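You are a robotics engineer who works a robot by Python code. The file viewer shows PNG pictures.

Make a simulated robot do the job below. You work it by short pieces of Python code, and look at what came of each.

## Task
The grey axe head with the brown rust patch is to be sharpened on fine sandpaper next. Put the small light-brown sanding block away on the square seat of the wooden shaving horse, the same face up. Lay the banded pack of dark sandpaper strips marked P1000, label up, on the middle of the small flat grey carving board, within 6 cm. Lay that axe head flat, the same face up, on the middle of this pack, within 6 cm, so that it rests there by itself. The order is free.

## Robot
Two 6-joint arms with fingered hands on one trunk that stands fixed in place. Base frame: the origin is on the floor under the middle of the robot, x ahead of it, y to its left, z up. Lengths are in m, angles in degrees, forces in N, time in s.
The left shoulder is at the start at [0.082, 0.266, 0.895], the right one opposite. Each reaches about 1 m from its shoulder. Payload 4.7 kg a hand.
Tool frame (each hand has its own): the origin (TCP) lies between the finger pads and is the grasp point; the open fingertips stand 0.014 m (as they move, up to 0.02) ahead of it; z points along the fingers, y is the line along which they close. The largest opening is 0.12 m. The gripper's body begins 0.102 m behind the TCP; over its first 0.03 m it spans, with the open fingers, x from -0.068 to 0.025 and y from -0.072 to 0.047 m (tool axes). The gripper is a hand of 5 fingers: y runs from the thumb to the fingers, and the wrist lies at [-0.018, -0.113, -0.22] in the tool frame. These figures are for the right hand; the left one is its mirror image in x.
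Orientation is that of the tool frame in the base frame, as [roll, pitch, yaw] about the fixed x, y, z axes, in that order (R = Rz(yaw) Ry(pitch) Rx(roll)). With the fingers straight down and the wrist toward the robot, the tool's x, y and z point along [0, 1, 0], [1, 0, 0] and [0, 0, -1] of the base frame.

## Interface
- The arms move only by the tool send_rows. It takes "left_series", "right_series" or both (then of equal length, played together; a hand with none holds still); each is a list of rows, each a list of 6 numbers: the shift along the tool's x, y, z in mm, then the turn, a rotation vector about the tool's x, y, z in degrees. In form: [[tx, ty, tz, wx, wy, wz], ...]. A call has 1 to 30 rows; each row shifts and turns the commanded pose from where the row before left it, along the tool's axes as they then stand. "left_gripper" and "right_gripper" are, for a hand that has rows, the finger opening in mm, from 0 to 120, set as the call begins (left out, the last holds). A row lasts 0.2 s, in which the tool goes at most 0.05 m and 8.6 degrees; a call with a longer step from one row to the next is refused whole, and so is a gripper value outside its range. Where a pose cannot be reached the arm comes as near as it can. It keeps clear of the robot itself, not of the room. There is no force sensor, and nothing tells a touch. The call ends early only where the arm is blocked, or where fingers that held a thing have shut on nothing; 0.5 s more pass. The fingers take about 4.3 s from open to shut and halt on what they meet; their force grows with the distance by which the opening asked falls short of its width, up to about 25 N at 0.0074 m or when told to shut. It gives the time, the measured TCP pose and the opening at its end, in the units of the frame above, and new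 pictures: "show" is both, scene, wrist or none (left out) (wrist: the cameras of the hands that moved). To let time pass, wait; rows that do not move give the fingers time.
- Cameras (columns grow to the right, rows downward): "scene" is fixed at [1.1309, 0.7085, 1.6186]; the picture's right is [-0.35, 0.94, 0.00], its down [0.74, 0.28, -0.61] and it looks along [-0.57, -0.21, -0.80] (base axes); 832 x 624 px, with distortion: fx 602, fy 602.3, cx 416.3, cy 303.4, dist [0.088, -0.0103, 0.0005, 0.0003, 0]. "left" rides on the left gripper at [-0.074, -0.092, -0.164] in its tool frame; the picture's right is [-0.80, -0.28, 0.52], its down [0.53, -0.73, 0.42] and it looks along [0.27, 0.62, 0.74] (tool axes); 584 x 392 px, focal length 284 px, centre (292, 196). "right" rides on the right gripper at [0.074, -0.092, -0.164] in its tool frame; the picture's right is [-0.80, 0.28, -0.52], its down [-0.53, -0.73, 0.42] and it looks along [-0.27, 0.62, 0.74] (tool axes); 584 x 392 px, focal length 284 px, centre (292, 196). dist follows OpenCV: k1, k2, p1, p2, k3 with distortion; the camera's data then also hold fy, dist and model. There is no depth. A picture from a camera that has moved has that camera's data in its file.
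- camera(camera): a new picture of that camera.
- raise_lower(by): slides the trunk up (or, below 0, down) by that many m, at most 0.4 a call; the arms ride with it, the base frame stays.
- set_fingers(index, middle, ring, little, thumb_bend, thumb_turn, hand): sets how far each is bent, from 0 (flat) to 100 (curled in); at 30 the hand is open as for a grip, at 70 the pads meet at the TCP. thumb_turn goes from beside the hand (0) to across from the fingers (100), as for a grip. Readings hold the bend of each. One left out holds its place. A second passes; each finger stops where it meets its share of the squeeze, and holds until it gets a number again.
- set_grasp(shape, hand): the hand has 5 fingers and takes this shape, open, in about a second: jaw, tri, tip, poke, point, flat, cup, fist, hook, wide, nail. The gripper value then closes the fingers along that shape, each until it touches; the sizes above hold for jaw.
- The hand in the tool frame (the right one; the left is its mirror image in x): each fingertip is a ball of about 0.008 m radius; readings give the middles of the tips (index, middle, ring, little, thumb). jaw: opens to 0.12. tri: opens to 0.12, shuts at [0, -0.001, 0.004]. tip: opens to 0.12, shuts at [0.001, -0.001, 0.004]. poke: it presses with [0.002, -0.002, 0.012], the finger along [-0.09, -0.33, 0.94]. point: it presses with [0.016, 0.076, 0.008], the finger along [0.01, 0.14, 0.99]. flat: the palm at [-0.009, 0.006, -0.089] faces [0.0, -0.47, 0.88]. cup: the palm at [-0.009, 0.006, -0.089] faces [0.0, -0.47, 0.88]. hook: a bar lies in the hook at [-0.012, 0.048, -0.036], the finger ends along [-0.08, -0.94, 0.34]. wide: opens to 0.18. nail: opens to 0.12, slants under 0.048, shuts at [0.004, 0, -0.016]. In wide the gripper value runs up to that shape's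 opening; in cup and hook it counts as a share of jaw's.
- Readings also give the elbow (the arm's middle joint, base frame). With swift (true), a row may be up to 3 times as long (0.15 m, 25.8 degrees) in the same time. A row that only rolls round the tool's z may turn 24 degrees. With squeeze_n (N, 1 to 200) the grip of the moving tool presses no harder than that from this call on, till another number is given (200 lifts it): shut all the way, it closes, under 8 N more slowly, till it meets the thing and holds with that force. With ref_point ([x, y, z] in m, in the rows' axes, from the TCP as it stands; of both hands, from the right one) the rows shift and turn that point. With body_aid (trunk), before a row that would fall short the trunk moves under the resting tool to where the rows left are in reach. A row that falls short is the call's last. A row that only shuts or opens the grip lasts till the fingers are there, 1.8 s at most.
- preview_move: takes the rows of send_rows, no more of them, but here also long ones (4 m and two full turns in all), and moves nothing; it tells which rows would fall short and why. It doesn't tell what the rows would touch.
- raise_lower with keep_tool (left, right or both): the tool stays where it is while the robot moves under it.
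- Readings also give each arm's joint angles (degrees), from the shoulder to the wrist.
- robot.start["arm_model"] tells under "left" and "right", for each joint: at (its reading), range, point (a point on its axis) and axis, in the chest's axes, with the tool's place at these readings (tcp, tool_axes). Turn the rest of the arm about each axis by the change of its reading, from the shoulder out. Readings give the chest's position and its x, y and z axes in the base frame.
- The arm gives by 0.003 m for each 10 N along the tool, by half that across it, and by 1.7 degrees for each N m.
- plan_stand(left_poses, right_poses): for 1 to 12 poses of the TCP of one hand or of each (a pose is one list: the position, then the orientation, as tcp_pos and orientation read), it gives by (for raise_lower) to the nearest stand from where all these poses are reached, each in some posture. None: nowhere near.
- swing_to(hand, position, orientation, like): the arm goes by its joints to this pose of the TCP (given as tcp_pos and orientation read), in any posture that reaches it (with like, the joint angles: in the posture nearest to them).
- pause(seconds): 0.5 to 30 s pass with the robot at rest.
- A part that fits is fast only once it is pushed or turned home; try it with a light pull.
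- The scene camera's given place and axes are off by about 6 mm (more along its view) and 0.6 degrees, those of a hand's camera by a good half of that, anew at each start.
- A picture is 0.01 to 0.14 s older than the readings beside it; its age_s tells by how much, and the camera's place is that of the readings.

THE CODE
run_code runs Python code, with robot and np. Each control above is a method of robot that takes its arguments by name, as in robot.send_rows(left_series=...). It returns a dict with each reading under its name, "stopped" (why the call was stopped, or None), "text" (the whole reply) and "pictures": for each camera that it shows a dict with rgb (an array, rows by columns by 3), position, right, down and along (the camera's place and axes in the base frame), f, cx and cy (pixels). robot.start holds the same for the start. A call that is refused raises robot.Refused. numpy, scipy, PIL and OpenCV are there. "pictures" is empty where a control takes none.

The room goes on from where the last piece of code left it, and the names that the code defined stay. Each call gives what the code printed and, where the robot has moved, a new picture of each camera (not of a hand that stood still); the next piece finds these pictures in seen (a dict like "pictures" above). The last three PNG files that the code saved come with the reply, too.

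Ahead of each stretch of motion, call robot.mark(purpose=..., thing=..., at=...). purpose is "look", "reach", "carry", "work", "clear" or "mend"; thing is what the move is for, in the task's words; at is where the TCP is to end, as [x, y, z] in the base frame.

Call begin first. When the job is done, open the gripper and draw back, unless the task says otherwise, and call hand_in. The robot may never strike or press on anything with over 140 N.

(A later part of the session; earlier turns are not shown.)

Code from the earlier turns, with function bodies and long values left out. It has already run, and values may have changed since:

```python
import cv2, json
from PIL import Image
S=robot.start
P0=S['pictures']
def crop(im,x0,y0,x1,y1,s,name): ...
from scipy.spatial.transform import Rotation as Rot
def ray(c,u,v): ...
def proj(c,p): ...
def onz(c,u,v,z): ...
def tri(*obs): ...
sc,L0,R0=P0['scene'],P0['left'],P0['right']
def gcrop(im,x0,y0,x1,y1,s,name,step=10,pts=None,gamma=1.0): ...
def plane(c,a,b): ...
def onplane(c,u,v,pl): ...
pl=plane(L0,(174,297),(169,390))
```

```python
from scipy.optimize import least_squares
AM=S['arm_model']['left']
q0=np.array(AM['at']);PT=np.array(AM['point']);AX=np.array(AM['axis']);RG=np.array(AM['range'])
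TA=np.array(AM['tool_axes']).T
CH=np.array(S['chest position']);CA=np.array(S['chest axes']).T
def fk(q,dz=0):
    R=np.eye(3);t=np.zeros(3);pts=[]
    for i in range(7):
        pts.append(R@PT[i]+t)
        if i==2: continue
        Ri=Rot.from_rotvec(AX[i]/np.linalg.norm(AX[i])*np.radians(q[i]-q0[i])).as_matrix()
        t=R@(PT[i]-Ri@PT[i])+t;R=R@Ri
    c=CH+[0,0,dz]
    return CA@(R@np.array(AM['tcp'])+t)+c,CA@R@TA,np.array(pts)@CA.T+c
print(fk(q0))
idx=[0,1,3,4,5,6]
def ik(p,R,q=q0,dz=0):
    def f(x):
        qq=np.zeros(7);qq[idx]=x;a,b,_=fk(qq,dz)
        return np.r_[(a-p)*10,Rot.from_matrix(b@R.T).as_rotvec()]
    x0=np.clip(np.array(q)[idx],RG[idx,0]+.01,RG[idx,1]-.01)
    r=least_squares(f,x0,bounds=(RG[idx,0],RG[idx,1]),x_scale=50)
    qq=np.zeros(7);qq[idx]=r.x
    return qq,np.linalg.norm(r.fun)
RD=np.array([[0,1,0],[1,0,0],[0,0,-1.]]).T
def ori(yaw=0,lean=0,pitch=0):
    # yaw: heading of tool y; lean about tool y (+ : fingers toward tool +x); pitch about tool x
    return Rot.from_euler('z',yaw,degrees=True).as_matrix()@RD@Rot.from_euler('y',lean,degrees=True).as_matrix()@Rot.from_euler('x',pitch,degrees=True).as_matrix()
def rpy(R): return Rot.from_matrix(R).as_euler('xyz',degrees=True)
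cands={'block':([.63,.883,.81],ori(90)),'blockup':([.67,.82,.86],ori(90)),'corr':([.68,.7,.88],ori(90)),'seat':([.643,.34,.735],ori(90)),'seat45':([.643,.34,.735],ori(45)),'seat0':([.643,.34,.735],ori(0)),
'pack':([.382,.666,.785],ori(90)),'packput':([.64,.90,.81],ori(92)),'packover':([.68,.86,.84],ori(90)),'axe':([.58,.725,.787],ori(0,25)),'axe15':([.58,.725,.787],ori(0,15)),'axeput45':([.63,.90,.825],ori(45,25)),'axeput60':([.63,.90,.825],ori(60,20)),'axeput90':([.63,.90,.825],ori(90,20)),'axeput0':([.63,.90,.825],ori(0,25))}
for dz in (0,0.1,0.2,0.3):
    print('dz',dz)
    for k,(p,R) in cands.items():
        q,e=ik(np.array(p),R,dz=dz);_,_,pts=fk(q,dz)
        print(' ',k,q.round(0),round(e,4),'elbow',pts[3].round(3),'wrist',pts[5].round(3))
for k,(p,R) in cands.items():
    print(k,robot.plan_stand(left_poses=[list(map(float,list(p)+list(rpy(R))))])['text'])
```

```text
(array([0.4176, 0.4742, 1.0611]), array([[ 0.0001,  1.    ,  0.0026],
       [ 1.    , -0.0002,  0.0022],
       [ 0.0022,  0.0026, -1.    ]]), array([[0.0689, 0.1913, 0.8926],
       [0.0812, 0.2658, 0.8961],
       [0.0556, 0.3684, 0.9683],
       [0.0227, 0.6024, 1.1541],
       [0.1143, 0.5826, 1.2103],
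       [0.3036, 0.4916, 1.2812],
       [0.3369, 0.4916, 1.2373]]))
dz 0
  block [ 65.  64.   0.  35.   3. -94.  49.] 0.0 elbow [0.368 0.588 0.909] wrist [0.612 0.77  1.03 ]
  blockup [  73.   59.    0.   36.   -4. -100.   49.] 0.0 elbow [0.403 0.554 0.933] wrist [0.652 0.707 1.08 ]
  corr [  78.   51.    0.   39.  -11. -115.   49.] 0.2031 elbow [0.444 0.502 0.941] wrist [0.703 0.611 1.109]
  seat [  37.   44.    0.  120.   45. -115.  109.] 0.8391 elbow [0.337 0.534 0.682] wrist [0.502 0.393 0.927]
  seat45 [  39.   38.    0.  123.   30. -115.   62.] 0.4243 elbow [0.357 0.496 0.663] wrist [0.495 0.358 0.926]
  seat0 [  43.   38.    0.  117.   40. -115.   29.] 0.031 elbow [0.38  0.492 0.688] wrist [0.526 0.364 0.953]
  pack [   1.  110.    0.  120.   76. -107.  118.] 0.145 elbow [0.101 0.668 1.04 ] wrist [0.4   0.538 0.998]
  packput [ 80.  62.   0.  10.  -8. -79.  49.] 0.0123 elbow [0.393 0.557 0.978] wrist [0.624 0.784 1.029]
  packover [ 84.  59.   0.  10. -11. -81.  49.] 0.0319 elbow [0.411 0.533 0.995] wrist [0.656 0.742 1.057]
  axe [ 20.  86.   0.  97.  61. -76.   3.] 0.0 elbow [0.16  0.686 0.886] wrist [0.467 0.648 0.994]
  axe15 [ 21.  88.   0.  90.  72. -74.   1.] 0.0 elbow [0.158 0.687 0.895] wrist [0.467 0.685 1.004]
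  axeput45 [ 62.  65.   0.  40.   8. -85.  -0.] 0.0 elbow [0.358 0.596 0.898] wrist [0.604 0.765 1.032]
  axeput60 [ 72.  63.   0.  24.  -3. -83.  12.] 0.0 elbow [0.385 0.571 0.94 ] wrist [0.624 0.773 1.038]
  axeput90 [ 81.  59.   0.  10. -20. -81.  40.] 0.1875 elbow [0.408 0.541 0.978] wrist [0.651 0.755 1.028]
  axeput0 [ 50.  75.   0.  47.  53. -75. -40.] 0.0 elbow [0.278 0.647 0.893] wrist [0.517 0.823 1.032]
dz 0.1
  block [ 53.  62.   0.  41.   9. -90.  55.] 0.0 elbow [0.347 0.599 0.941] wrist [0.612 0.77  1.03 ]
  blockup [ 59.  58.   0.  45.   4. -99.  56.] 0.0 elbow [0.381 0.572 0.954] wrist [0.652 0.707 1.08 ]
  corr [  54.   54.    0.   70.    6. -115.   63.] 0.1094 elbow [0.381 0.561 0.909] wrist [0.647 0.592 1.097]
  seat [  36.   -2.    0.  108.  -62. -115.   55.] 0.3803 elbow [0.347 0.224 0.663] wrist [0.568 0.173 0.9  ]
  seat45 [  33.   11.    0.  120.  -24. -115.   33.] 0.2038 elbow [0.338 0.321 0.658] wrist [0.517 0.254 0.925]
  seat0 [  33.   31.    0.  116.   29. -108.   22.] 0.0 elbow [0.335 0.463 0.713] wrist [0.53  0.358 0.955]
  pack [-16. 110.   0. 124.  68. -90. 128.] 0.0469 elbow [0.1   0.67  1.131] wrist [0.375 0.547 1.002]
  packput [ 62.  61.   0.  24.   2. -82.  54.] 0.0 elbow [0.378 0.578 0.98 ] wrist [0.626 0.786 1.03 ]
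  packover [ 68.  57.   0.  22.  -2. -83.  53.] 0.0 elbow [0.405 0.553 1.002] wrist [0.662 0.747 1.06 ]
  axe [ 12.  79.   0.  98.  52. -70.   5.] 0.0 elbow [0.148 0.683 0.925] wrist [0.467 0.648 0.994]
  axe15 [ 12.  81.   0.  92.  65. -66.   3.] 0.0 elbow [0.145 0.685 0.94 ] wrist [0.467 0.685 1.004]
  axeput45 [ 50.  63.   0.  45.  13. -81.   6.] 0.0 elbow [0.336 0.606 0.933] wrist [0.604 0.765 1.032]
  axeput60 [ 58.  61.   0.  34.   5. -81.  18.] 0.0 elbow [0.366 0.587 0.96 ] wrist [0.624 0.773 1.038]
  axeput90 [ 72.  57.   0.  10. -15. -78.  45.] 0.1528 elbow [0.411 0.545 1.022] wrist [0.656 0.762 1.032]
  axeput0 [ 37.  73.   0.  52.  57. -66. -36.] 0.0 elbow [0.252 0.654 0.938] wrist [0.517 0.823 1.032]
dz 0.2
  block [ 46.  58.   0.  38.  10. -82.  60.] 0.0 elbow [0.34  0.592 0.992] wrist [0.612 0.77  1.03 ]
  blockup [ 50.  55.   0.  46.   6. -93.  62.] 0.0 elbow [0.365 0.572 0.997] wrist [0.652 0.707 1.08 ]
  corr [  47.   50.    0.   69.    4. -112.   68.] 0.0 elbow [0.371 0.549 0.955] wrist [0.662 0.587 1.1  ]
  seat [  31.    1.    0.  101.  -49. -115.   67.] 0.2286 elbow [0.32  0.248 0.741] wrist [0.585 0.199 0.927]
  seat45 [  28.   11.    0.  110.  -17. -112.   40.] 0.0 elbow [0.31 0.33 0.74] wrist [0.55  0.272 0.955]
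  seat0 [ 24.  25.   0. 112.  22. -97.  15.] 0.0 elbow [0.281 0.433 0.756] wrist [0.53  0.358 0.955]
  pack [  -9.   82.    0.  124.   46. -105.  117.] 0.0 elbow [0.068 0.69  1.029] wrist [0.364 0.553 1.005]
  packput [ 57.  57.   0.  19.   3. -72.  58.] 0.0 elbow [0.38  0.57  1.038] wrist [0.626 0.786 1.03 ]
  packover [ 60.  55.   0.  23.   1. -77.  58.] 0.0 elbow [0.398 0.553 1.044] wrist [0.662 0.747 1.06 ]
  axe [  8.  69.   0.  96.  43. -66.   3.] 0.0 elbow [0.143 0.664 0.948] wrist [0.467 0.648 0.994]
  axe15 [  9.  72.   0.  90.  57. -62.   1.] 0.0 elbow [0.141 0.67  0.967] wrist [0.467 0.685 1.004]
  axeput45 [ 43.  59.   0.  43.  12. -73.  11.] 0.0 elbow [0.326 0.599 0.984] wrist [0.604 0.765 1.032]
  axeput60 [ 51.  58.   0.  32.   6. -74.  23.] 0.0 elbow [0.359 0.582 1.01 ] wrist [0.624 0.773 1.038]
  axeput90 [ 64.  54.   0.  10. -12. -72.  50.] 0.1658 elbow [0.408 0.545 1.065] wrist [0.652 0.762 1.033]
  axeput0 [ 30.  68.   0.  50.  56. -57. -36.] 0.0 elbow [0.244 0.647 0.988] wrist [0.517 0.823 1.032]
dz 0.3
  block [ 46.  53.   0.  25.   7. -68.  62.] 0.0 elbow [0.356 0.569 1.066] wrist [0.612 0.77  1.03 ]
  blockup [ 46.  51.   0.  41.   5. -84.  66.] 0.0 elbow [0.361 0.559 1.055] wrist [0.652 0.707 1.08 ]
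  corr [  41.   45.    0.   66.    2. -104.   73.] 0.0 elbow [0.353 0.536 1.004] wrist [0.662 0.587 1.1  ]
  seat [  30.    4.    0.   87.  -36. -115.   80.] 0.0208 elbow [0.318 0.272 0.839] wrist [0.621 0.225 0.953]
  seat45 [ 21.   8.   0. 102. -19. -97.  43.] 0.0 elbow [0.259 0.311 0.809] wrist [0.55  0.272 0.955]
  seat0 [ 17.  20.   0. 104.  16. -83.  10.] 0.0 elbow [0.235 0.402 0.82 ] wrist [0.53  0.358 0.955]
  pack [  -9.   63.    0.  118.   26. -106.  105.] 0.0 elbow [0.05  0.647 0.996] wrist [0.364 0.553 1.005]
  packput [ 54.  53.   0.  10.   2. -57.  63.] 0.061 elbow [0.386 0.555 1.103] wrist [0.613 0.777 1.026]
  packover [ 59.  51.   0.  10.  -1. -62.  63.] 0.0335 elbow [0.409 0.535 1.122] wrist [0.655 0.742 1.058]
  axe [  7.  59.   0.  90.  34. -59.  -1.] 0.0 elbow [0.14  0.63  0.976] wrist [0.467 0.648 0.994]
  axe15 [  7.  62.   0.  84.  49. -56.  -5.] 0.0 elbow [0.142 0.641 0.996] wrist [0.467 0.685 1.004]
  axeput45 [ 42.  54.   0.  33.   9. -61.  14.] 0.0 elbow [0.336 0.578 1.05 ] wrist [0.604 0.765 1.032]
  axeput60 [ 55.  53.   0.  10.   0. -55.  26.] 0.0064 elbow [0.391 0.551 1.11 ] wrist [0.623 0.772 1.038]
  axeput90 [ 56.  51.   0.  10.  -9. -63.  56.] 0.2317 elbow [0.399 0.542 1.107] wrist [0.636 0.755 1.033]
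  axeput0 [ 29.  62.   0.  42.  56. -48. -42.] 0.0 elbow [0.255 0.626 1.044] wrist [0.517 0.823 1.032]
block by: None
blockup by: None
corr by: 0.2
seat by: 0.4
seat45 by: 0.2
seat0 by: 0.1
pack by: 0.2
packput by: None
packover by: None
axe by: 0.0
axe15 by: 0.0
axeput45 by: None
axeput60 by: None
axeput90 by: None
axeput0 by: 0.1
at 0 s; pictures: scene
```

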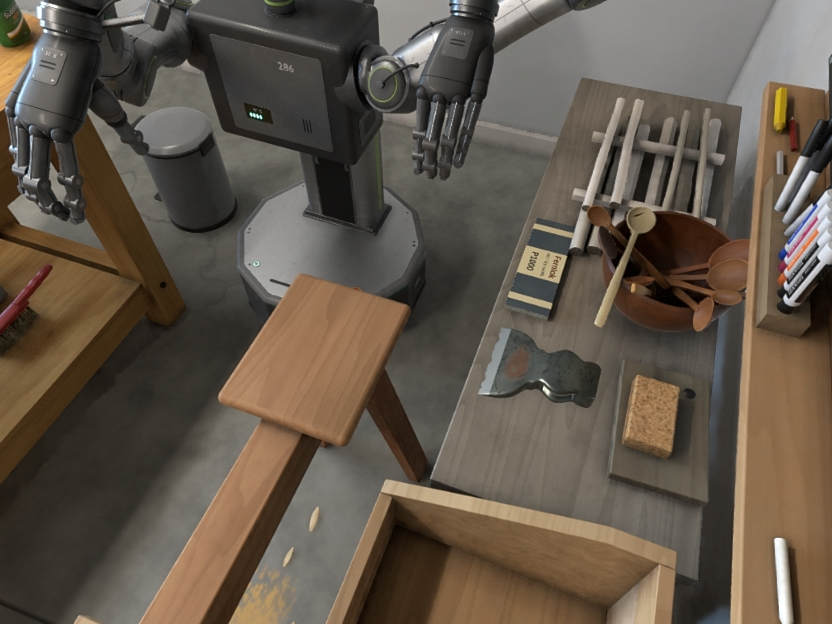

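```python
from scipy.spatial.transform import Slerp
def Rof(o): return Rot.from_euler('xyz',o,degrees=True).as_matrix()
def rows_from(p,R,poses):
    rows=[]
    for p2,R2 in poses:
        rows.append([float(a) for a in np.r_[R.T@(np.array(p2)-p)*1000,Rot.from_matrix(R.T@R2).as_rotvec(degrees=True)]])
        p,R=np.array(p2,float),R2
    return rows
cur_p=np.array(S['left_tcp_pos']);cur_R=Rof(S['left_orientation'])
for k in ['block','blockup','packput','packover','axeput45','axeput60']:
    r=robot.preview_move(left_series=rows_from(cur_p,cur_R,[([.55,.72,.95],ori(45)),cands[k]]))
    print(k,r['text'])
for p,R in [([.625,.883,.81],ori(90,0,10)),([.625,.883,.81],ori(90,0,-10)),([.625,.883,.81],ori(90,-10,0)),([.64,.9,.81],ori(90,-10,0)),([.64,.9,.81],ori(90,0,-10)),([.64,.9,.81],ori(90,-5,-5)),([.61,.883,.81],ori(90,0,0))]:
    print(R[:,2],ik(np.array(p),R,dz=.15),robot.plan_stand(left_poses=[list(map(float,list(p)+list(rpy(R))))])['text'])
```

```text
block left hand would fall short: row 2 (row 2: joint 2 at its end (1 is at the shoulder); short by 0.086 m and 17.0 degrees; another posture of the arm reaches the last pose; with body_aid the robot looks for a place from which the rows are in reach)
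left fingertips at the last pose, as now bent (base frame): [[0.636, 0.95, 0.807], [0.616, 0.95, 0.806], [0.596, 0.951, 0.811], [0.578, 0.949, 0.833], [0.629, 0.813, 0.808]]
blockup left hand would fall short: row 2 (row 2: joint 2 at its end (1 is at the shoulder); short by 0.101 m and 25.0 degrees; another posture of the arm reaches the last pose; with body_aid the robot looks for a place from which the rows are in reach)
left fingertips at the last pose, as now bent (base frame): [[0.676, 0.887, 0.857], [0.656, 0.887, 0.856], [0.636, 0.888, 0.861], [0.618, 0.886, 0.883], [0.669, 0.75, 0.858]]
packput left hand would fall short: row 2 (row 2: joint 2 at its end (1 is at the shoulder); short by 0.106 m and 21.0 degrees; another posture of the arm reaches the last pose; with body_aid the robot looks for a place from which the rows are in reach)
left fingertips at the last pose, as now bent (base frame): [[0.644, 0.967, 0.807], [0.624, 0.966, 0.806], [0.603, 0.967, 0.811], [0.586, 0.964, 0.833], [0.641, 0.83, 0.808]]
packover left hand would fall short: row 2 (row 2: joint 2 at its end (1 is at the shoulder); short by 0.123 m and 25.0 degrees; the last pose is in reach with the trunk moved by 0.05 m; with body_aid the robot looks for a place from which the rows are in reach)
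left fingertips at the last pose, as now bent (base frame): [[0.686, 0.927, 0.837], [0.666, 0.927, 0.836], [0.646, 0.928, 0.841], [0.628, 0.926, 0.863], [0.679, 0.79, 0.838]]
axeput45 left hand would fall short: row 2 (row 2: joint 2 at its end (1 is at the shoulder); short by 0.09 m and 10.0 degrees; another posture of the arm reaches the last pose; with body_aid the robot looks for a place from which the rows are in reach)
left fingertips at the last pose, as now bent (base frame): [[0.68, 0.944, 0.819], [0.667, 0.957, 0.827], [0.656, 0.969, 0.84], [0.65, 0.972, 0.867], [0.579, 0.851, 0.823]]
axeput60 left hand would fall short: row 2 (row 2: joint 2 at its end (1 is at the shoulder); short by 0.105 m and 11.0 degrees; another posture of the arm reaches the last pose; with body_aid the robot looks for a place from which the rows are in reach)
left fingertips at the last pose, as now bent (base frame): [[0.667, 0.955, 0.82], [0.651, 0.965, 0.825], [0.636, 0.974, 0.837], [0.627, 0.977, 0.864], [0.593, 0.84, 0.823]]
[-0.     -0.1736 -0.9848] (array([ 60.3739,  61.4219,   0.    ,  19.5039,  12.7313, -81.0792,
        49.5859]), np.float64(3.5756717059495967e-14)) by: None
[ 0.      0.1736 -0.9848] (array([ 41.4837,  59.4163,   0.    ,  53.4149,   3.9415, -88.5948,
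        63.4044]), np.float64(7.773230381355091e-14)) by: 0.1
[ 0.1736 -0.     -0.9848] (array([ 37.9512,  64.756 ,   0.    ,  54.3391,  21.9798, -84.6229,
        67.9389]), np.float64(7.88115827556102e-15)) by: 0.1
[ 0.1736 -0.     -0.9848] (array([ 43.8898,  63.1748,   0.    ,  44.3235,  18.5267, -79.8262,
        63.7311]), np.float64(2.4840915369602086e-13)) by: None
[ 0.      0.1736 -0.9848] (array([ 47.0095,  58.259 ,   0.    ,  43.1769,   0.8027, -82.5769,
        61.1754]), np.float64(2.4817823251949704e-11)) by: None
[ 0.0868  0.0872 -0.9924] (array([ 45.5958,  60.7206,   0.    ,  43.9659,   9.4933, -81.6253,
        62.68  ]), np.float64(9.843845379507776e-13)) by: None
[ 0.  0. -1.] (array([ 43.7605,  62.5136,   0.    ,  47.6793,  14.1755, -89.8391,
        59.4798]), np.float64(6.995105769029907e-11)) by: 0.1
at 0 s; pictures: scene
```

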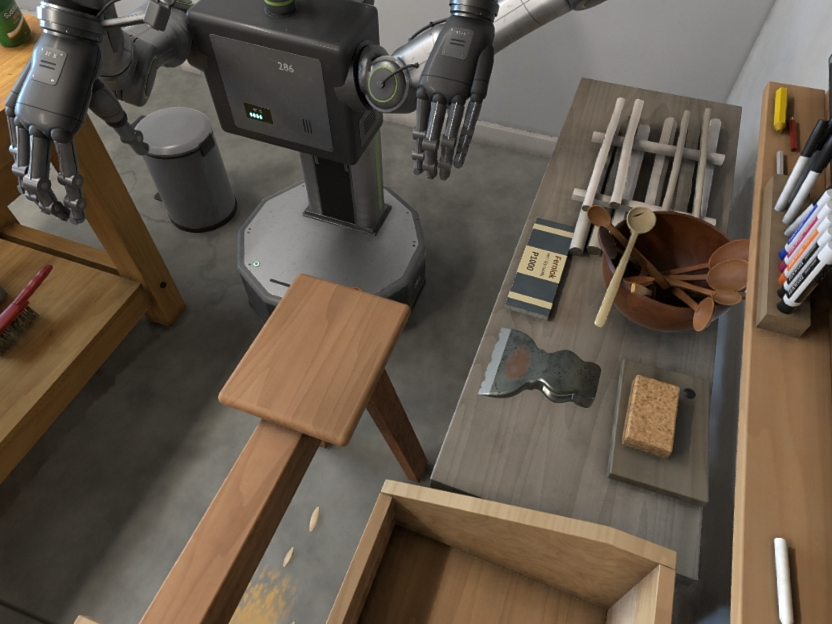

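```python
qb=np.array([40,55,0,70,10,-95,50.])
qk,e=ik(fk(q0)[0],fk(q0)[1],q0,dz=.2);print('keep',qk,e)
for qs in (q0,qk):
  for p,R in [([.60,.60,.97],ori(70)),([.62,.62,.95],ori(80))]:
    qt,e=ik(np.array(p),R,qb,dz=.2);print(p,qt.round(1),e)
    for s in np.linspace(0,1,9):
        a,b,pts=fk(qs+(qt-qs)*s,.2)
        print('  ',a.round(3),b[:,2].round(2),'elb',pts[3].round(2),'wr',pts[5].round(2))
def camat(p,R):
    Rl=Rof(S['left_orientation']);pl=np.array(S['left_tcp_pos'])
    c=dict(f=284.,cx=292.,cy=196.)
    c['position']=np.array(p)+R@Rl.T@(L0['position']-pl)
    for k in ('right','down','along'): c[k]=R@Rl.T@L0[k]
    return c
for p,R in [([.60,.60,.97],ori(70)),([.62,.62,.95],ori(80)),([.56,.58,.97],ori(85)),([.54,.56,.98],ori(80)),([.665,.74,.87],ori(90)),([.64,.883,.86],ori(90))]:
    c=camat(p,R);print(p,[proj(c,x).round() for x in ([.58,.73,.79],[.625,.883,.82],[.567,.774,.909],[.53,.905,.93],[.37,.666,.786])])
```

```text
keep [ 25.1738 110.0489   0.     130.7327  95.8784 -80.8829  46.8426] 0.22132497919353408
[0.6, 0.6, 0.97] [  34.2   67.3    0.   107.5   40.8 -115.    76.7] 0.19485267664087152
   [0.418 0.474 1.261] [ 0.  0. -1.] elb [0.02 0.6  1.35] wr [0.3  0.49 1.48]
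   [0.439 0.511 1.228] [-0.02  0.   -1.  ] elb [0.05 0.63 1.32] wr [0.33 0.52 1.45]
   [0.463 0.543 1.193] [-0.02 -0.01 -1.  ] elb [0.08 0.66 1.27] wr [0.35 0.54 1.42]
   [0.488 0.569 1.157] [-0.02 -0.02 -1.  ] elb [0.12 0.67 1.23] wr [0.38 0.55 1.38]
   [0.513 0.589 1.12 ] [-0.01 -0.03 -1.  ] elb [0.15 0.68 1.18] wr [0.41 0.56 1.34]
   [0.538 0.602 1.082] [ 0.02 -0.05 -1.  ] elb [0.18 0.68 1.14] wr [0.43 0.56 1.3 ]
   [0.561 0.609 1.044] [ 0.05 -0.06 -1.  ] elb [0.21 0.67 1.09] wr [0.46 0.56 1.26]
   [0.582 0.61  1.006] [ 0.09 -0.07 -0.99] elb [0.24 0.66 1.04] wr [0.48 0.54 1.22]
   [0.599 0.604 0.968] [ 0.13 -0.08 -0.99] elb [0.26 0.64 0.99] wr [0.5  0.53 1.18]
[0.62, 0.62, 0.95] [  35.    63.5    0.   101.8   34.1 -115.    79.3] 0.24163005720373332
   [0.418 0.474 1.261] [ 0.  0. -1.] elb [0.02 0.6  1.35] wr [0.3  0.49 1.48]
   [0.443 0.516 1.23 ] [-0. -0. -1.] elb [0.05 0.63 1.31] wr [0.33 0.52 1.45]
   [0.471 0.553 1.196] [-0.   -0.02 -1.  ] elb [0.09 0.66 1.27] wr [0.36 0.55 1.42]
   [0.5   0.583 1.159] [ 0.01 -0.03 -1.  ] elb [0.12 0.67 1.22] wr [0.39 0.56 1.38]
   [0.529 0.607 1.119] [ 0.03 -0.05 -1.  ] elb [0.15 0.68 1.17] wr [0.42 0.57 1.34]
   [0.556 0.623 1.078] [ 0.06 -0.07 -1.  ] elb [0.19 0.68 1.12] wr [0.45 0.58 1.3 ]
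   [0.581 0.632 1.035] [ 0.09 -0.08 -0.99] elb [0.22 0.67 1.07] wr [0.48 0.57 1.25]
   [0.603 0.632 0.991] [ 0.13 -0.09 -0.99] elb [0.25 0.65 1.02] wr [0.5  0.56 1.21]
   [0.62  0.625 0.948] [ 0.17 -0.09 -0.98] elb [0.28 0.63 0.97] wr [0.53 0.54 1.16]
[0.6, 0.6, 0.97] [  34.2   67.3    0.   107.5   40.8 -115.    76.7] 0.19485267664087152
   [0.424 0.469 1.062] [-0.16  0.12 -0.98] elb [0.1  0.66 1.25] wr [0.35 0.45 1.3 ]
   [0.453 0.492 1.061] [-0.1   0.1  -0.99] elb [0.12 0.67 1.22] wr [0.36 0.47 1.29]
   [0.481 0.514 1.058] [-0.05  0.07 -1.  ] elb [0.13 0.68 1.18] wr [0.38 0.48 1.28]
   [0.506 0.536 1.051] [-0.01  0.04 -1.  ] elb [0.15 0.68 1.15] wr [0.4  0.5  1.27]
   [0.53  0.556 1.041] [ 0.03  0.01 -1.  ] elb [0.18 0.68 1.12] wr [0.42 0.51 1.26]
   [0.551 0.573 1.028] [ 0.07 -0.01 -1.  ] elb [0.2  0.68 1.08] wr [0.44 0.52 1.24]
   [0.569 0.588 1.011] [ 0.1  -0.04 -0.99] elb [0.22 0.67 1.05] wr [0.46 0.53 1.22]
   [0.585 0.598 0.991] [ 0.12 -0.06 -0.99] elb [0.24 0.66 1.02] wr [0.48 0.53 1.21]
   [0.599 0.604 0.968] [ 0.13 -0.08 -0.99] elb [0.26 0.64 0.99] wr [0.5  0.53 1.18]
[0.62, 0.62, 0.95] [  35.    63.5    0.   101.8   34.1 -115.    79.3] 0.24163005720373332
   [0.424 0.469 1.062] [-0.16  0.12 -0.98] elb [0.1  0.66 1.25] wr [0.35 0.45 1.3 ]
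   [0.459 0.495 1.063] [-0.09  0.09 -0.99] elb [0.12 0.68 1.22] wr [0.36 0.47 1.29]
   [0.491 0.522 1.06 ] [-0.03  0.06 -1.  ] elb [0.14 0.68 1.18] wr [0.38 0.49 1.28]
   [0.521 0.547 1.053] [ 0.02  0.02 -1.  ] elb [0.16 0.68 1.14] wr [0.41 0.51 1.27]
   [0.547 0.571 1.041] [ 0.07 -0.01 -1.  ] elb [0.18 0.68 1.11] wr [0.43 0.52 1.25]
   [0.57  0.592 1.025] [ 0.11 -0.03 -0.99] elb [0.21 0.67 1.07] wr [0.45 0.53 1.24]
   [0.59  0.608 1.003] [ 0.14 -0.06 -0.99] elb [0.23 0.66 1.04] wr [0.48 0.54 1.21]
   [0.607 0.62  0.977] [ 0.16 -0.08 -0.98] elb [0.25 0.65 1.  ] wr [0.5  0.54 1.19]
   [0.62  0.625 0.948] [ 0.17 -0.09 -0.98] elb [0.28 0.63 0.97] wr [0.53 0.54 1.16]
[0.6, 0.6, 0.97] [array([302., 242.]), array([262., 164.]), array([230., 199.]), array([171., 168.]), array([228., 386.])]
[0.62, 0.62, 0.95] [array([301., 244.]), array([272., 152.]), array([227., 193.]), array([175., 147.]), array([208., 376.])]
[0.56, 0.58, 0.97] [array([333., 199.]), array([308., 114.]), array([272., 142.]), array([220., 102.]), array([241., 311.])]
[0.54, 0.56, 0.98] [array([332., 189.]), array([301., 114.]), array([272., 137.]), array([218., 105.]), array([250., 305.])]
[0.665, 0.74, 0.87] [array([272., 329.]), array([256., 178.]), array([154., 265.]), array([115., 164.]), array([128., 477.])]
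[0.64, 0.883, 0.86] [array([351., 556.]), array([308., 278.]), array([167., 546.]), array([101., 278.]), array([121., 761.])]
at 0 s; pictures: none, as the robot has not moved
```

```python
for dz in (.2,.22):
 for p,R in [([.52,.63,.94],ori(90,-10,-10)),([.53,.64,.93],ori(90,-5,-10)),([.53,.63,.93],ori(90,-10,-5)),([.54,.64,.92],ori(90,-5,-5)),([.55,.64,.93],ori(90,-5,-8))]:
    c=camat(p,R);q,e=ik(np.array(p),R,qb,dz=dz)
    print(p,q.round(0),round(e,3),[proj(c,x).round() for x in ([.53,.635,.78],[.55,.80,.79],[.625,.883,.82],[.567,.774,.909],[.53,.905,.93],[.48,.666,.786])])
```

```text
[0.52, 0.63, 0.94] [  18.   78.    0.  122.   41. -115.  110.] 0.194 [array([365., 322.]), array([334., 205.]), array([356., 138.]), array([321., 149.]), array([269., 102.]), array([314., 310.])]
[0.53, 0.64, 0.93] [  19.   75.    0.  118.   39. -115.  103.] 0.233 [array([369., 327.]), array([335., 204.]), array([355., 132.]), array([312., 148.]), array([260., 102.]), array([317., 315.])]
[0.53, 0.63, 0.93] [  19.   76.    0.  119.   43. -115.  108.] 0.154 [array([350., 310.]), array([318., 193.]), array([340., 123.]), array([303., 138.]), array([248.,  86.]), array([299., 299.])]
[0.54, 0.64, 0.92] [  21.   73.    0.  114.   41. -115.  102.] 0.198 [array([353., 316.]), array([319., 192.]), array([338., 118.]), array([293., 139.]), array([238.,  88.]), array([301., 306.])]
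[0.55, 0.64, 0.93] [  22.   72.    0.  115.   37. -115.  100.] 0.237 [array([350., 329.]), array([320., 206.]), array([339., 134.]), array([293., 155.]), array([244., 105.]), array([300., 318.])]
[0.52, 0.63, 0.94] [  16.   75.    0.  122.   38. -115.  109.] 0.188 [array([365., 322.]), array([334., 205.]), array([356., 138.]), array([321., 149.]), array([269., 102.]), array([314., 310.])]
[0.53, 0.64, 0.93] [  18.   73.    0.  118.   36. -115.  102.] 0.225 [array([369., 327.]), array([335., 204.]), array([355., 132.]), array([312., 148.]), array([260., 102.]), array([317., 315.])]
[0.53, 0.63, 0.93] [  18.   73.    0.  119.   40. -115.  108.] 0.147 [array([350., 310.]), array([318., 193.]), array([340., 123.]), array([303., 138.]), array([248.,  86.]), array([299., 299.])]
[0.54, 0.64, 0.92] [  20.   71.    0.  114.   38. -115.  101.] 0.187 [array([353., 316.]), array([319., 192.]), array([338., 118.]), array([293., 139.]), array([238.,  88.]), array([301., 306.])]
[0.55, 0.64, 0.93] [  21.   70.    0.  115.   34. -115.   99.] 0.226 [array([350., 329.]), array([320., 206.]), array([339., 134.]), array([293., 155.]), array([244., 105.]), array([300., 318.])]
at 0 s; pictures: none, as the robot has not moved
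```

```python
mask=np.zeros((392,584),np.uint8)
poly=np.array([(0,186),(60,160),(180,116),(215,119),(226,136),(262,150),(292,178),(288,192),(272,195),(268,206),(248,214),(272,240),(292,290),(325,320),(354,355),(350,384),(330,385),(285,365),(262,344),(240,338),(180,298),(156,284),(125,335),(80,392),(0,392)],np.int32)
cv2.fillPoly(mask,[poly],1)
def vis(c,x):
    u,v=proj(c,x)
    return 3<u<581 and 3<v<389 and not mask[int(v),int(u)]
T=[[.535,.635,.78],[.665,.635,.78],[.55,.80,.79],[.61,.80,.79],[.54,.75,.79],[.57,.85,.82],[.57,.913,.82],[.68,.85,.82],[.68,.913,.82],[.567,.774,.909],[.53,.905,.93],[.48,.666,.786]]
res=[]
import itertools
for x,y,z,yaw,le,pi in itertools.product((.54,.58,.62),(.60,.65),(.90,.94),(60,75,90),(-10,0),(0,8)):
    R=ori(yaw,le,pi);p=np.array([x,y,z]);q,e=ik(p,R,qb,dz=.22)
    if e<1e-3 and q[5]>-112:
        c=camat(p,R);v=[int(vis(c,t)) for t in T];res.append((sum(v),x,y,z,yaw,le,pi,v,q.round(0)))
res.sort(key=lambda a:-a[0])
for a in res[:20]: print(a)
```

```text
(10, 0.54, 0.65, 0.9, 75, -10, 0, [1, 1, 1, 1, 1, 0, 1, 1, 1, 1, 1, 0], array([  15.,   74.,    0.,  113.,   41., -105.,   94.]))
(10, 0.54, 0.65, 0.9, 75, -10, 8, [1, 1, 0, 1, 1, 1, 1, 1, 1, 1, 1, 0], array([  15.,   77.,    0.,  108.,   52., -100.,   93.]))
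(9, 0.54, 0.6, 0.9, 75, -10, 8, [1, 1, 0, 1, 0, 1, 1, 1, 1, 1, 1, 0], array([  19.,   71.,    0.,  114.,   49., -110.,   96.]))
(9, 0.54, 0.6, 0.94, 75, -10, 8, [1, 1, 0, 1, 0, 1, 1, 1, 1, 1, 1, 0], array([  23.,   74.,    0.,  114.,   53., -112.,   97.]))
(9, 0.54, 0.65, 0.94, 75, -10, 8, [1, 1, 1, 1, 1, 0, 1, 1, 1, 0, 1, 0], array([  18.,   80.,    0.,  107.,   56., -102.,   93.]))
(8, 0.54, 0.65, 0.94, 60, 0, 8, [1, 1, 1, 1, 1, 0, 0, 1, 1, 0, 0, 1], array([  24.,   76.,    0.,  104.,   53., -108.,   71.]))
(7, 0.54, 0.65, 0.9, 60, 0, 0, [1, 1, 1, 1, 1, 0, 0, 1, 1, 0, 0, 0], array([  18.,   73.,    0.,  110.,   42., -105.,   74.]))
(7, 0.54, 0.65, 0.9, 60, 0, 8, [1, 1, 0, 1, 1, 0, 0, 1, 1, 0, 1, 0], array([  20.,   73.,    0.,  104.,   50., -105.,   71.]))
(7, 0.54, 0.65, 0.94, 60, -10, 0, [1, 1, 1, 1, 1, 0, 0, 1, 1, 0, 0, 0], array([ 10.,  86.,   0., 112.,  55., -88.,  86.]))
(7, 0.54, 0.65, 0.94, 60, 0, 0, [1, 1, 1, 1, 1, 0, 0, 1, 1, 0, 0, 0], array([  21.,   76.,    0.,  110.,   46., -107.,   74.]))
(7, 0.54, 0.65, 0.94, 75, -10, 0, [1, 1, 1, 1, 1, 0, 0, 1, 1, 0, 0, 0], array([  19.,   77.,    0.,  113.,   46., -107.,   94.]))
(6, 0.54, 0.65, 0.9, 60, -10, 0, [1, 1, 1, 0, 0, 0, 0, 1, 1, 0, 1, 0], array([  8.,  82.,   0., 113.,  49., -88.,  86.]))
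(6, 0.54, 0.65, 0.9, 60, -10, 8, [1, 1, 0, 0, 1, 0, 0, 1, 1, 0, 1, 0], array([ 10.,  82.,   0., 107.,  59., -87.,  81.]))
(6, 0.54, 0.65, 0.94, 60, -10, 8, [1, 1, 1, 0, 1, 0, 0, 1, 1, 0, 0, 0], array([ 13.,  86.,   0., 106.,  63., -88.,  80.]))
(6, 0.58, 0.65, 0.9, 75, -10, 0, [0, 1, 1, 0, 0, 0, 0, 1, 1, 0, 1, 1], array([  23.,   66.,    0.,  106.,   34., -109.,   86.]))
(6, 0.58, 0.65, 0.94, 60, 0, 0, [1, 1, 0, 1, 1, 0, 0, 1, 1, 0, 0, 0], array([  28.,   68.,    0.,  104.,   38., -111.,   66.]))
(6, 0.58, 0.65, 0.94, 60, 0, 8, [1, 1, 0, 1, 1, 0, 0, 1, 1, 0, 0, 0], array([  31.,   68.,    0.,   97.,   44., -112.,   64.]))
(6, 0.62, 0.65, 0.9, 75, -10, 0, [1, 1, 0, 0, 0, 0, 0, 1, 1, 0, 1, 1], array([  29.,   60.,    0.,  100.,   27., -109.,   80.]))
(5, 0.54, 0.6, 0.9, 60, -10, 0, [1, 1, 0, 0, 0, 0, 0, 1, 1, 0, 1, 0], array([ 13.,  75.,   0., 119.,  45., -99.,  88.]))
(5, 0.54, 0.6, 0.9, 60, -10, 8, [1, 1, 0, 0, 0, 0, 0, 1, 1, 0, 1, 0], array([ 14.,  77.,   0., 113.,  55., -96.,  85.]))
at 0 s; pictures: none, as the robot has not moved
```

```python
DZ=0.2
p1=np.array([.53,.615,.925]);R1=ori(75,-12,4)
qt,e=ik(p1,R1,qb,dz=DZ);print(qt,e)
path=[fk(q0+(qt-q0)*s,DZ)[0] for s in np.linspace(0,1,9)];print(np.array(path))
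assert e<1e-3 and max(a[1] for a in path)<0.66
robot.mark(purpose='reach',thing='small light-brown sanding block',at=[0.635,0.883,0.812])
r=robot.raise_lower(by=DZ);print(r['text'])
r=robot.swing_to(hand='left',position=[float(a) for a in p1],orientation=[float(a) for a in rpy(R1)],like=[float(a) for a in qt]);print(r['text'])
```

```text
[  18.108    79.4239    0.      116.7133   52.7141 -106.5655  100.3871] 3.527423298101307e-15
[[0.4176 0.4742 1.2611]
 [0.4358 0.5025 1.2189]
 [0.4536 0.5277 1.1761]
 [0.4707 0.5498 1.1328]
 [0.4868 0.5687 1.0895]
 [0.5014 0.5845 1.0466]
 [0.5139 0.5974 1.0046]
 [0.5236 0.6075 0.9639]
 [0.53   0.615  0.925 ]]
time: 3.2
left_tcp_pos: [0.4232, 0.4777, 1.2571]
left_orientation: [-179.9, 0.0, 90.0]
left_width: 0.1197
left_shape: jaw
left_bend: [30.0, 30.0, 30.0, 30.0, 30.0, 97.0]
left_fingertips: [[-0.0072, 0.0676, 0.004], [0.0128, 0.0677, 0.0044], [0.0329, 0.0694, 0.0008], [0.0512, 0.067, -0.0225], [0.0, -0.0696, 0.0028]]
left_joint angles: [33.5, 128.5, 0.0, 108.6, 122.2, -74.9, 25.1]
left_elbow: [0.0257, 0.6009, 1.3525]
right_tcp_pos: [0.6997, 0.1199, 1.2928]
right_orientation: [-179.8, 0.0, 90.0]
right_width: 0.1198
right_shape: jaw
right_bend: [30.0, 30.0, 30.0, 30.0, 30.0, 97.0]
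right_fingertips: [[0.0066, 0.0682, 0.0033], [-0.0127, 0.0683, 0.0044], [-0.0327, 0.0689, -0.0004], [-0.0511, 0.0669, -0.022], [0.0003, -0.0682, 0.003]]
right_joint angles: [114.3, -1.9, 0.0, 43.9, 9.4, -116.0, 33.4]
right_elbow: [0.4441, -0.065, 1.2704]
trunk travel left (down, up): [-0.569, 0.371]
chest position: [0.0043, 0.0031, 1.0913]
chest axes: [[1.0, 0.0, -0.0032], [0.0, 1.0, -0.0026], [0.0032, 0.0026, 1.0]]
time: 7.6
left_tcp_pos: [0.5307, 0.6155, 0.9249]
left_orientation: [-175.7, 11.8, 165.2]
left_width: 0.1197
left_shape: jaw
left_bend: [30.0, 30.0, 30.0, 30.0, 30.0, 97.0]
left_fingertips: [[-0.0072, 0.0676, 0.004], [0.0128, 0.0677, 0.0044], [0.0329, 0.0694, 0.0008], [0.0512, 0.067, -0.0225], [0.0, -0.0696, 0.0028]]
left_joint angles: [17.7, 80.8, 0.0, 117.7, 54.1, -106.3, 101.8]
left_elbow: [0.1694, 0.6833, 1.0425]
right_tcp_pos: [0.6998, 0.1201, 1.2933]
right_orientation: [-179.8, 0.0, 90.0]
right_width: 0.1198
right_shape: jaw
right_bend: [30.0, 30.0, 30.0, 30.0, 30.0, 97.0]
right_fingertips: [[0.0066, 0.0682, 0.0033], [-0.0127, 0.0683, 0.0044], [-0.0327, 0.0689, -0.0004], [-0.0511, 0.0669, -0.022], [0.0003, -0.0682, 0.003]]
right_joint angles: [114.4, -1.8, 0.0, 44.0, 9.4, -116.2, 33.4]
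right_elbow: [0.445, -0.0672, 1.2695]
trunk travel left (down, up): [-0.569, 0.371]
chest position: [0.0032, 0.0027, 1.0911]
chest axes: [[1.0, 0.0, -0.0039], [0.0, 1.0, -0.0031], [0.0039, 0.0031, 1.0]]
at 8 s; pictures: scene, right, left
```

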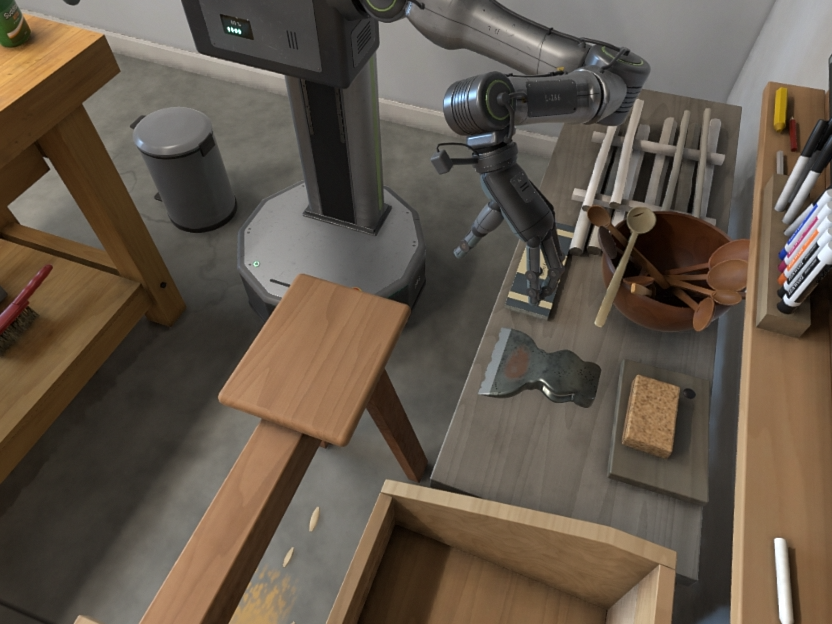

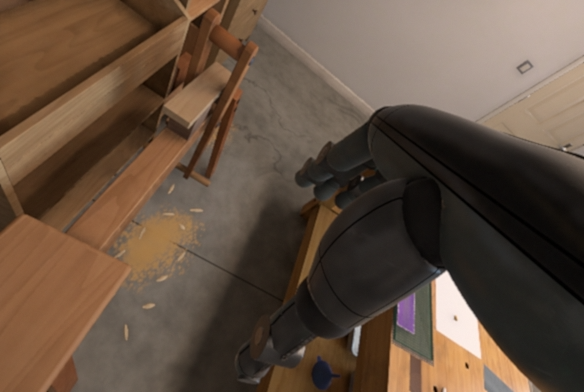

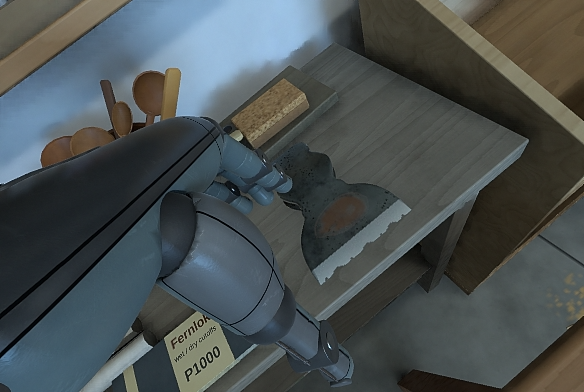

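```python
L1=seen['left'];S1=seen['scene'];r1=r
print({k:v for k,v in L1.items() if k!='rgb'})
gcrop(L1['rgb'],215,35,355,165,8,'a.png',gamma=.7)
gcrop(L1['rgb'],265,130,425,295,7,'b.png',gamma=.6)
gcrop(L1['rgb'],90,290,290,392,6,'c.png',gamma=.7)
```

```text
{'position': array([0.5461, 0.5283, 1.1074]), 'right': array([ 0.7798, -0.5335, -0.3276]), 'down': array([-0.6242, -0.6224, -0.4722]), 'along': array([ 0.0481,  0.5727, -0.8183]), 'f': 284.0, 'cx': 292.0, 'cy': 196.0, 'age_s': 0.103}
at 8 s; pictures: a.png, b.png, c.png
```

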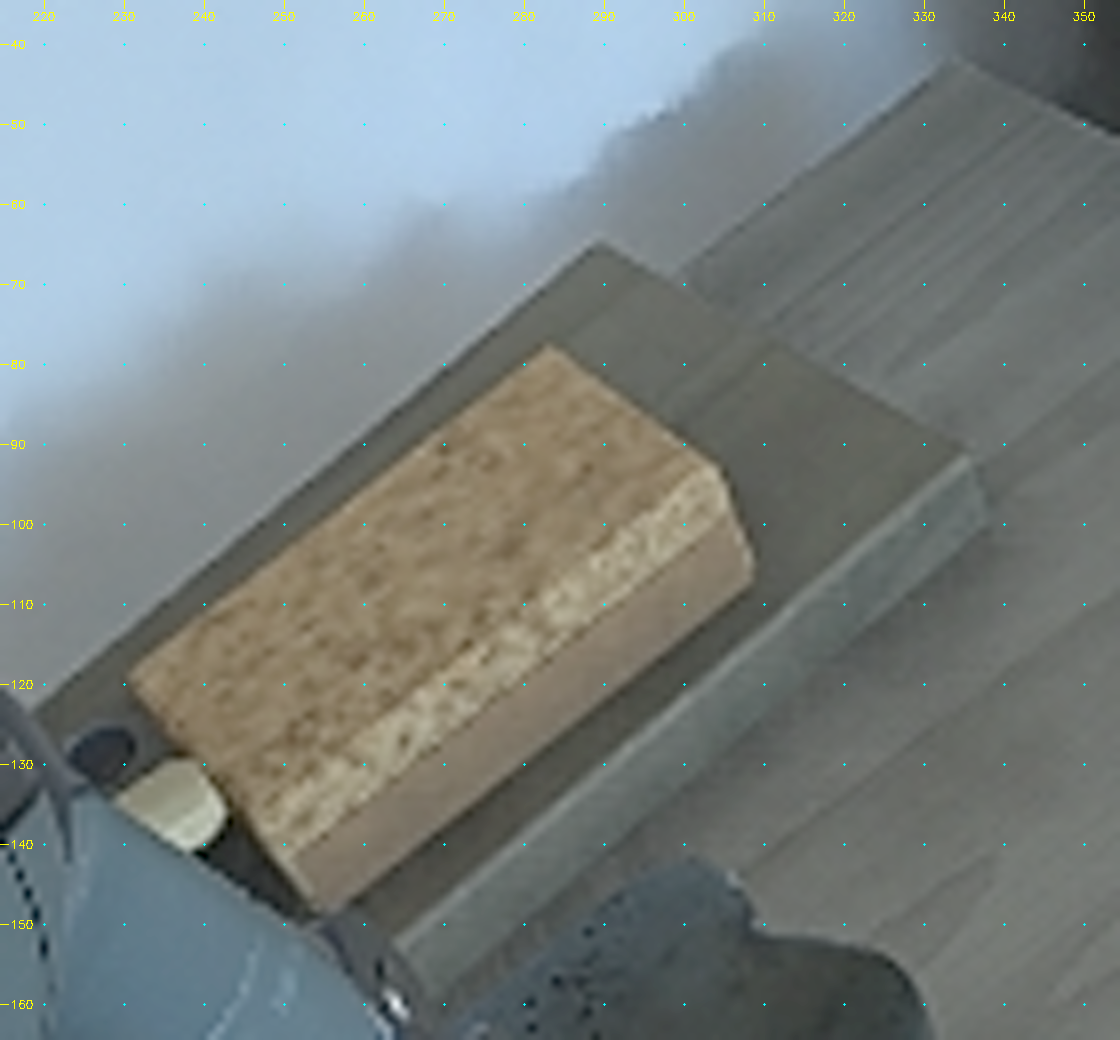

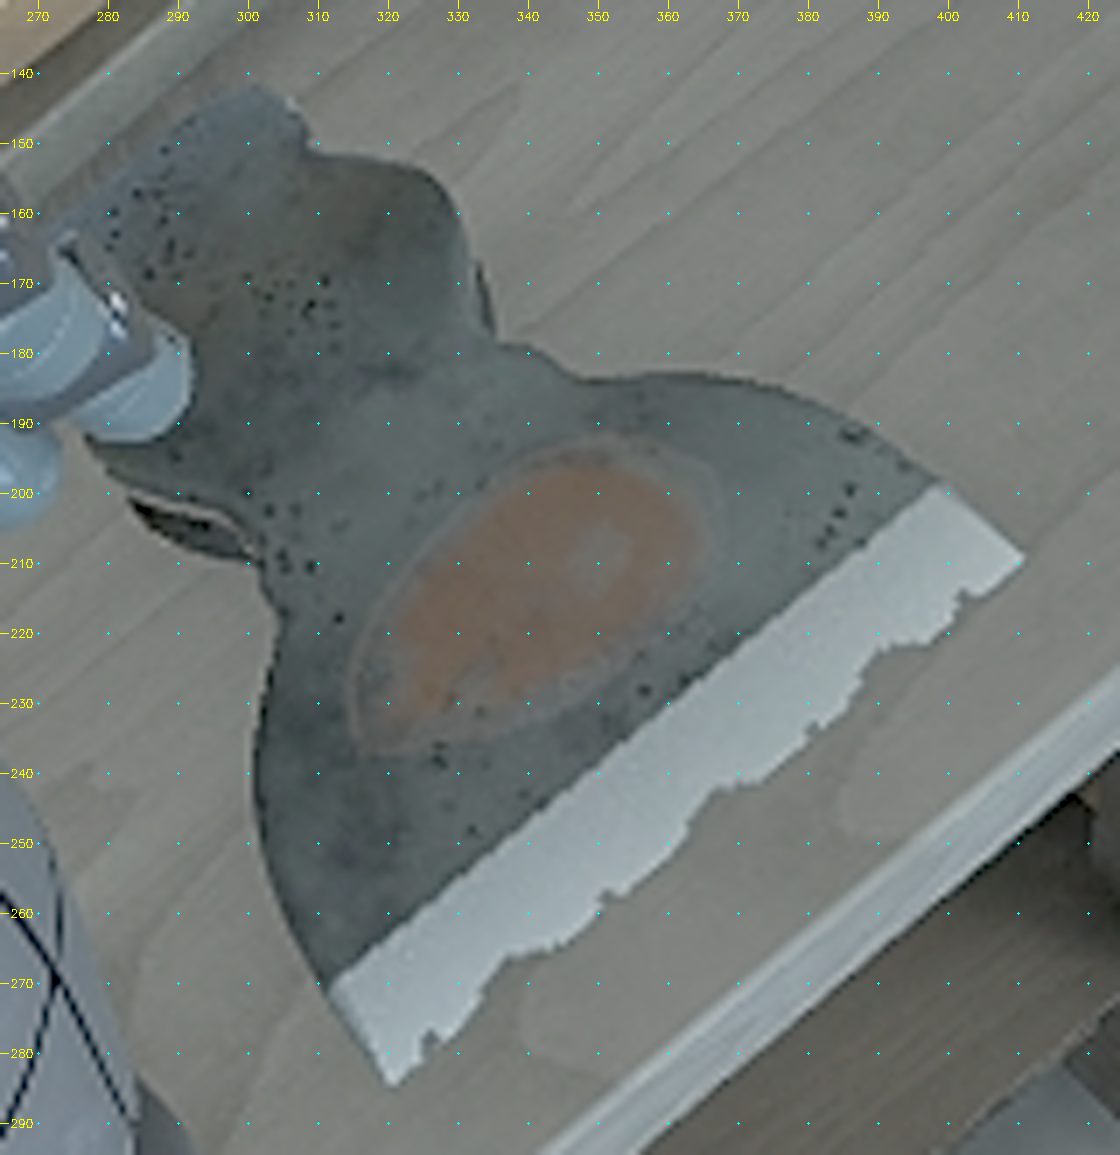

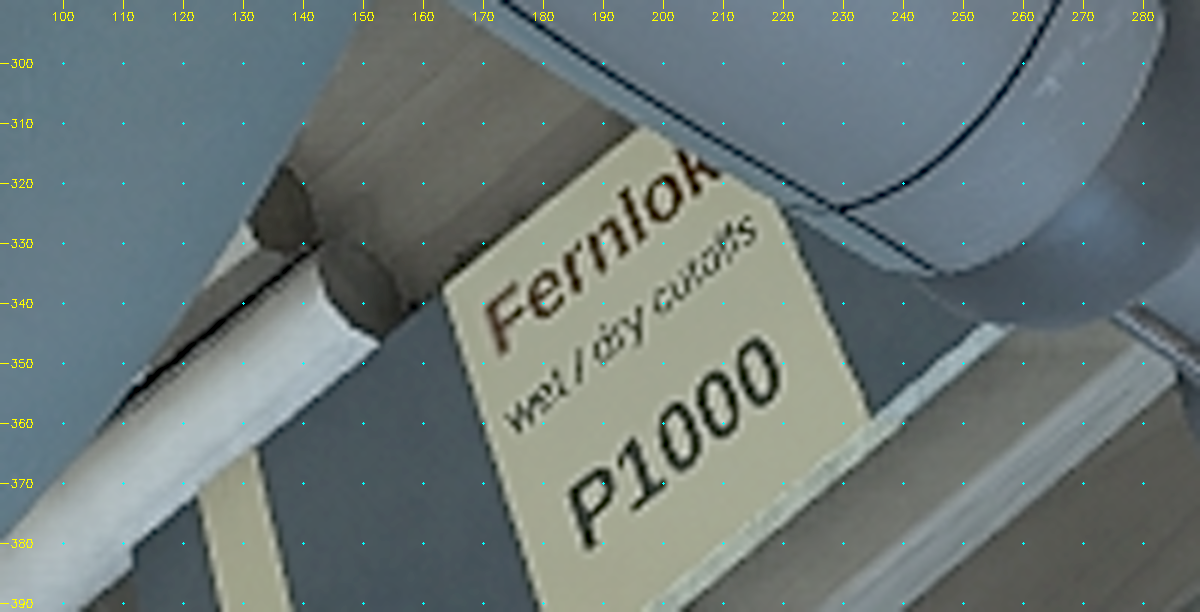

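```python
gcrop(L1['rgb'],20,50,260,180,5,'a.png',gamma=.7)
gcrop(S1['rgb'],420,110,600,320,5.5,'b.png',gamma=.7,pts=[proj(sc,np.array(r['left_tcp_pos'])+Rof(r['left_orientation'])@np.array(t)) for t in r['left_fingertips']+[[-0.074,-0.092,-0.164]]])
gcrop(L1['rgb'],400,0,584,200,5,'c.png',gamma=.7)
```

```text
at 8 s; pictures: a.png, b.png, c.png
```

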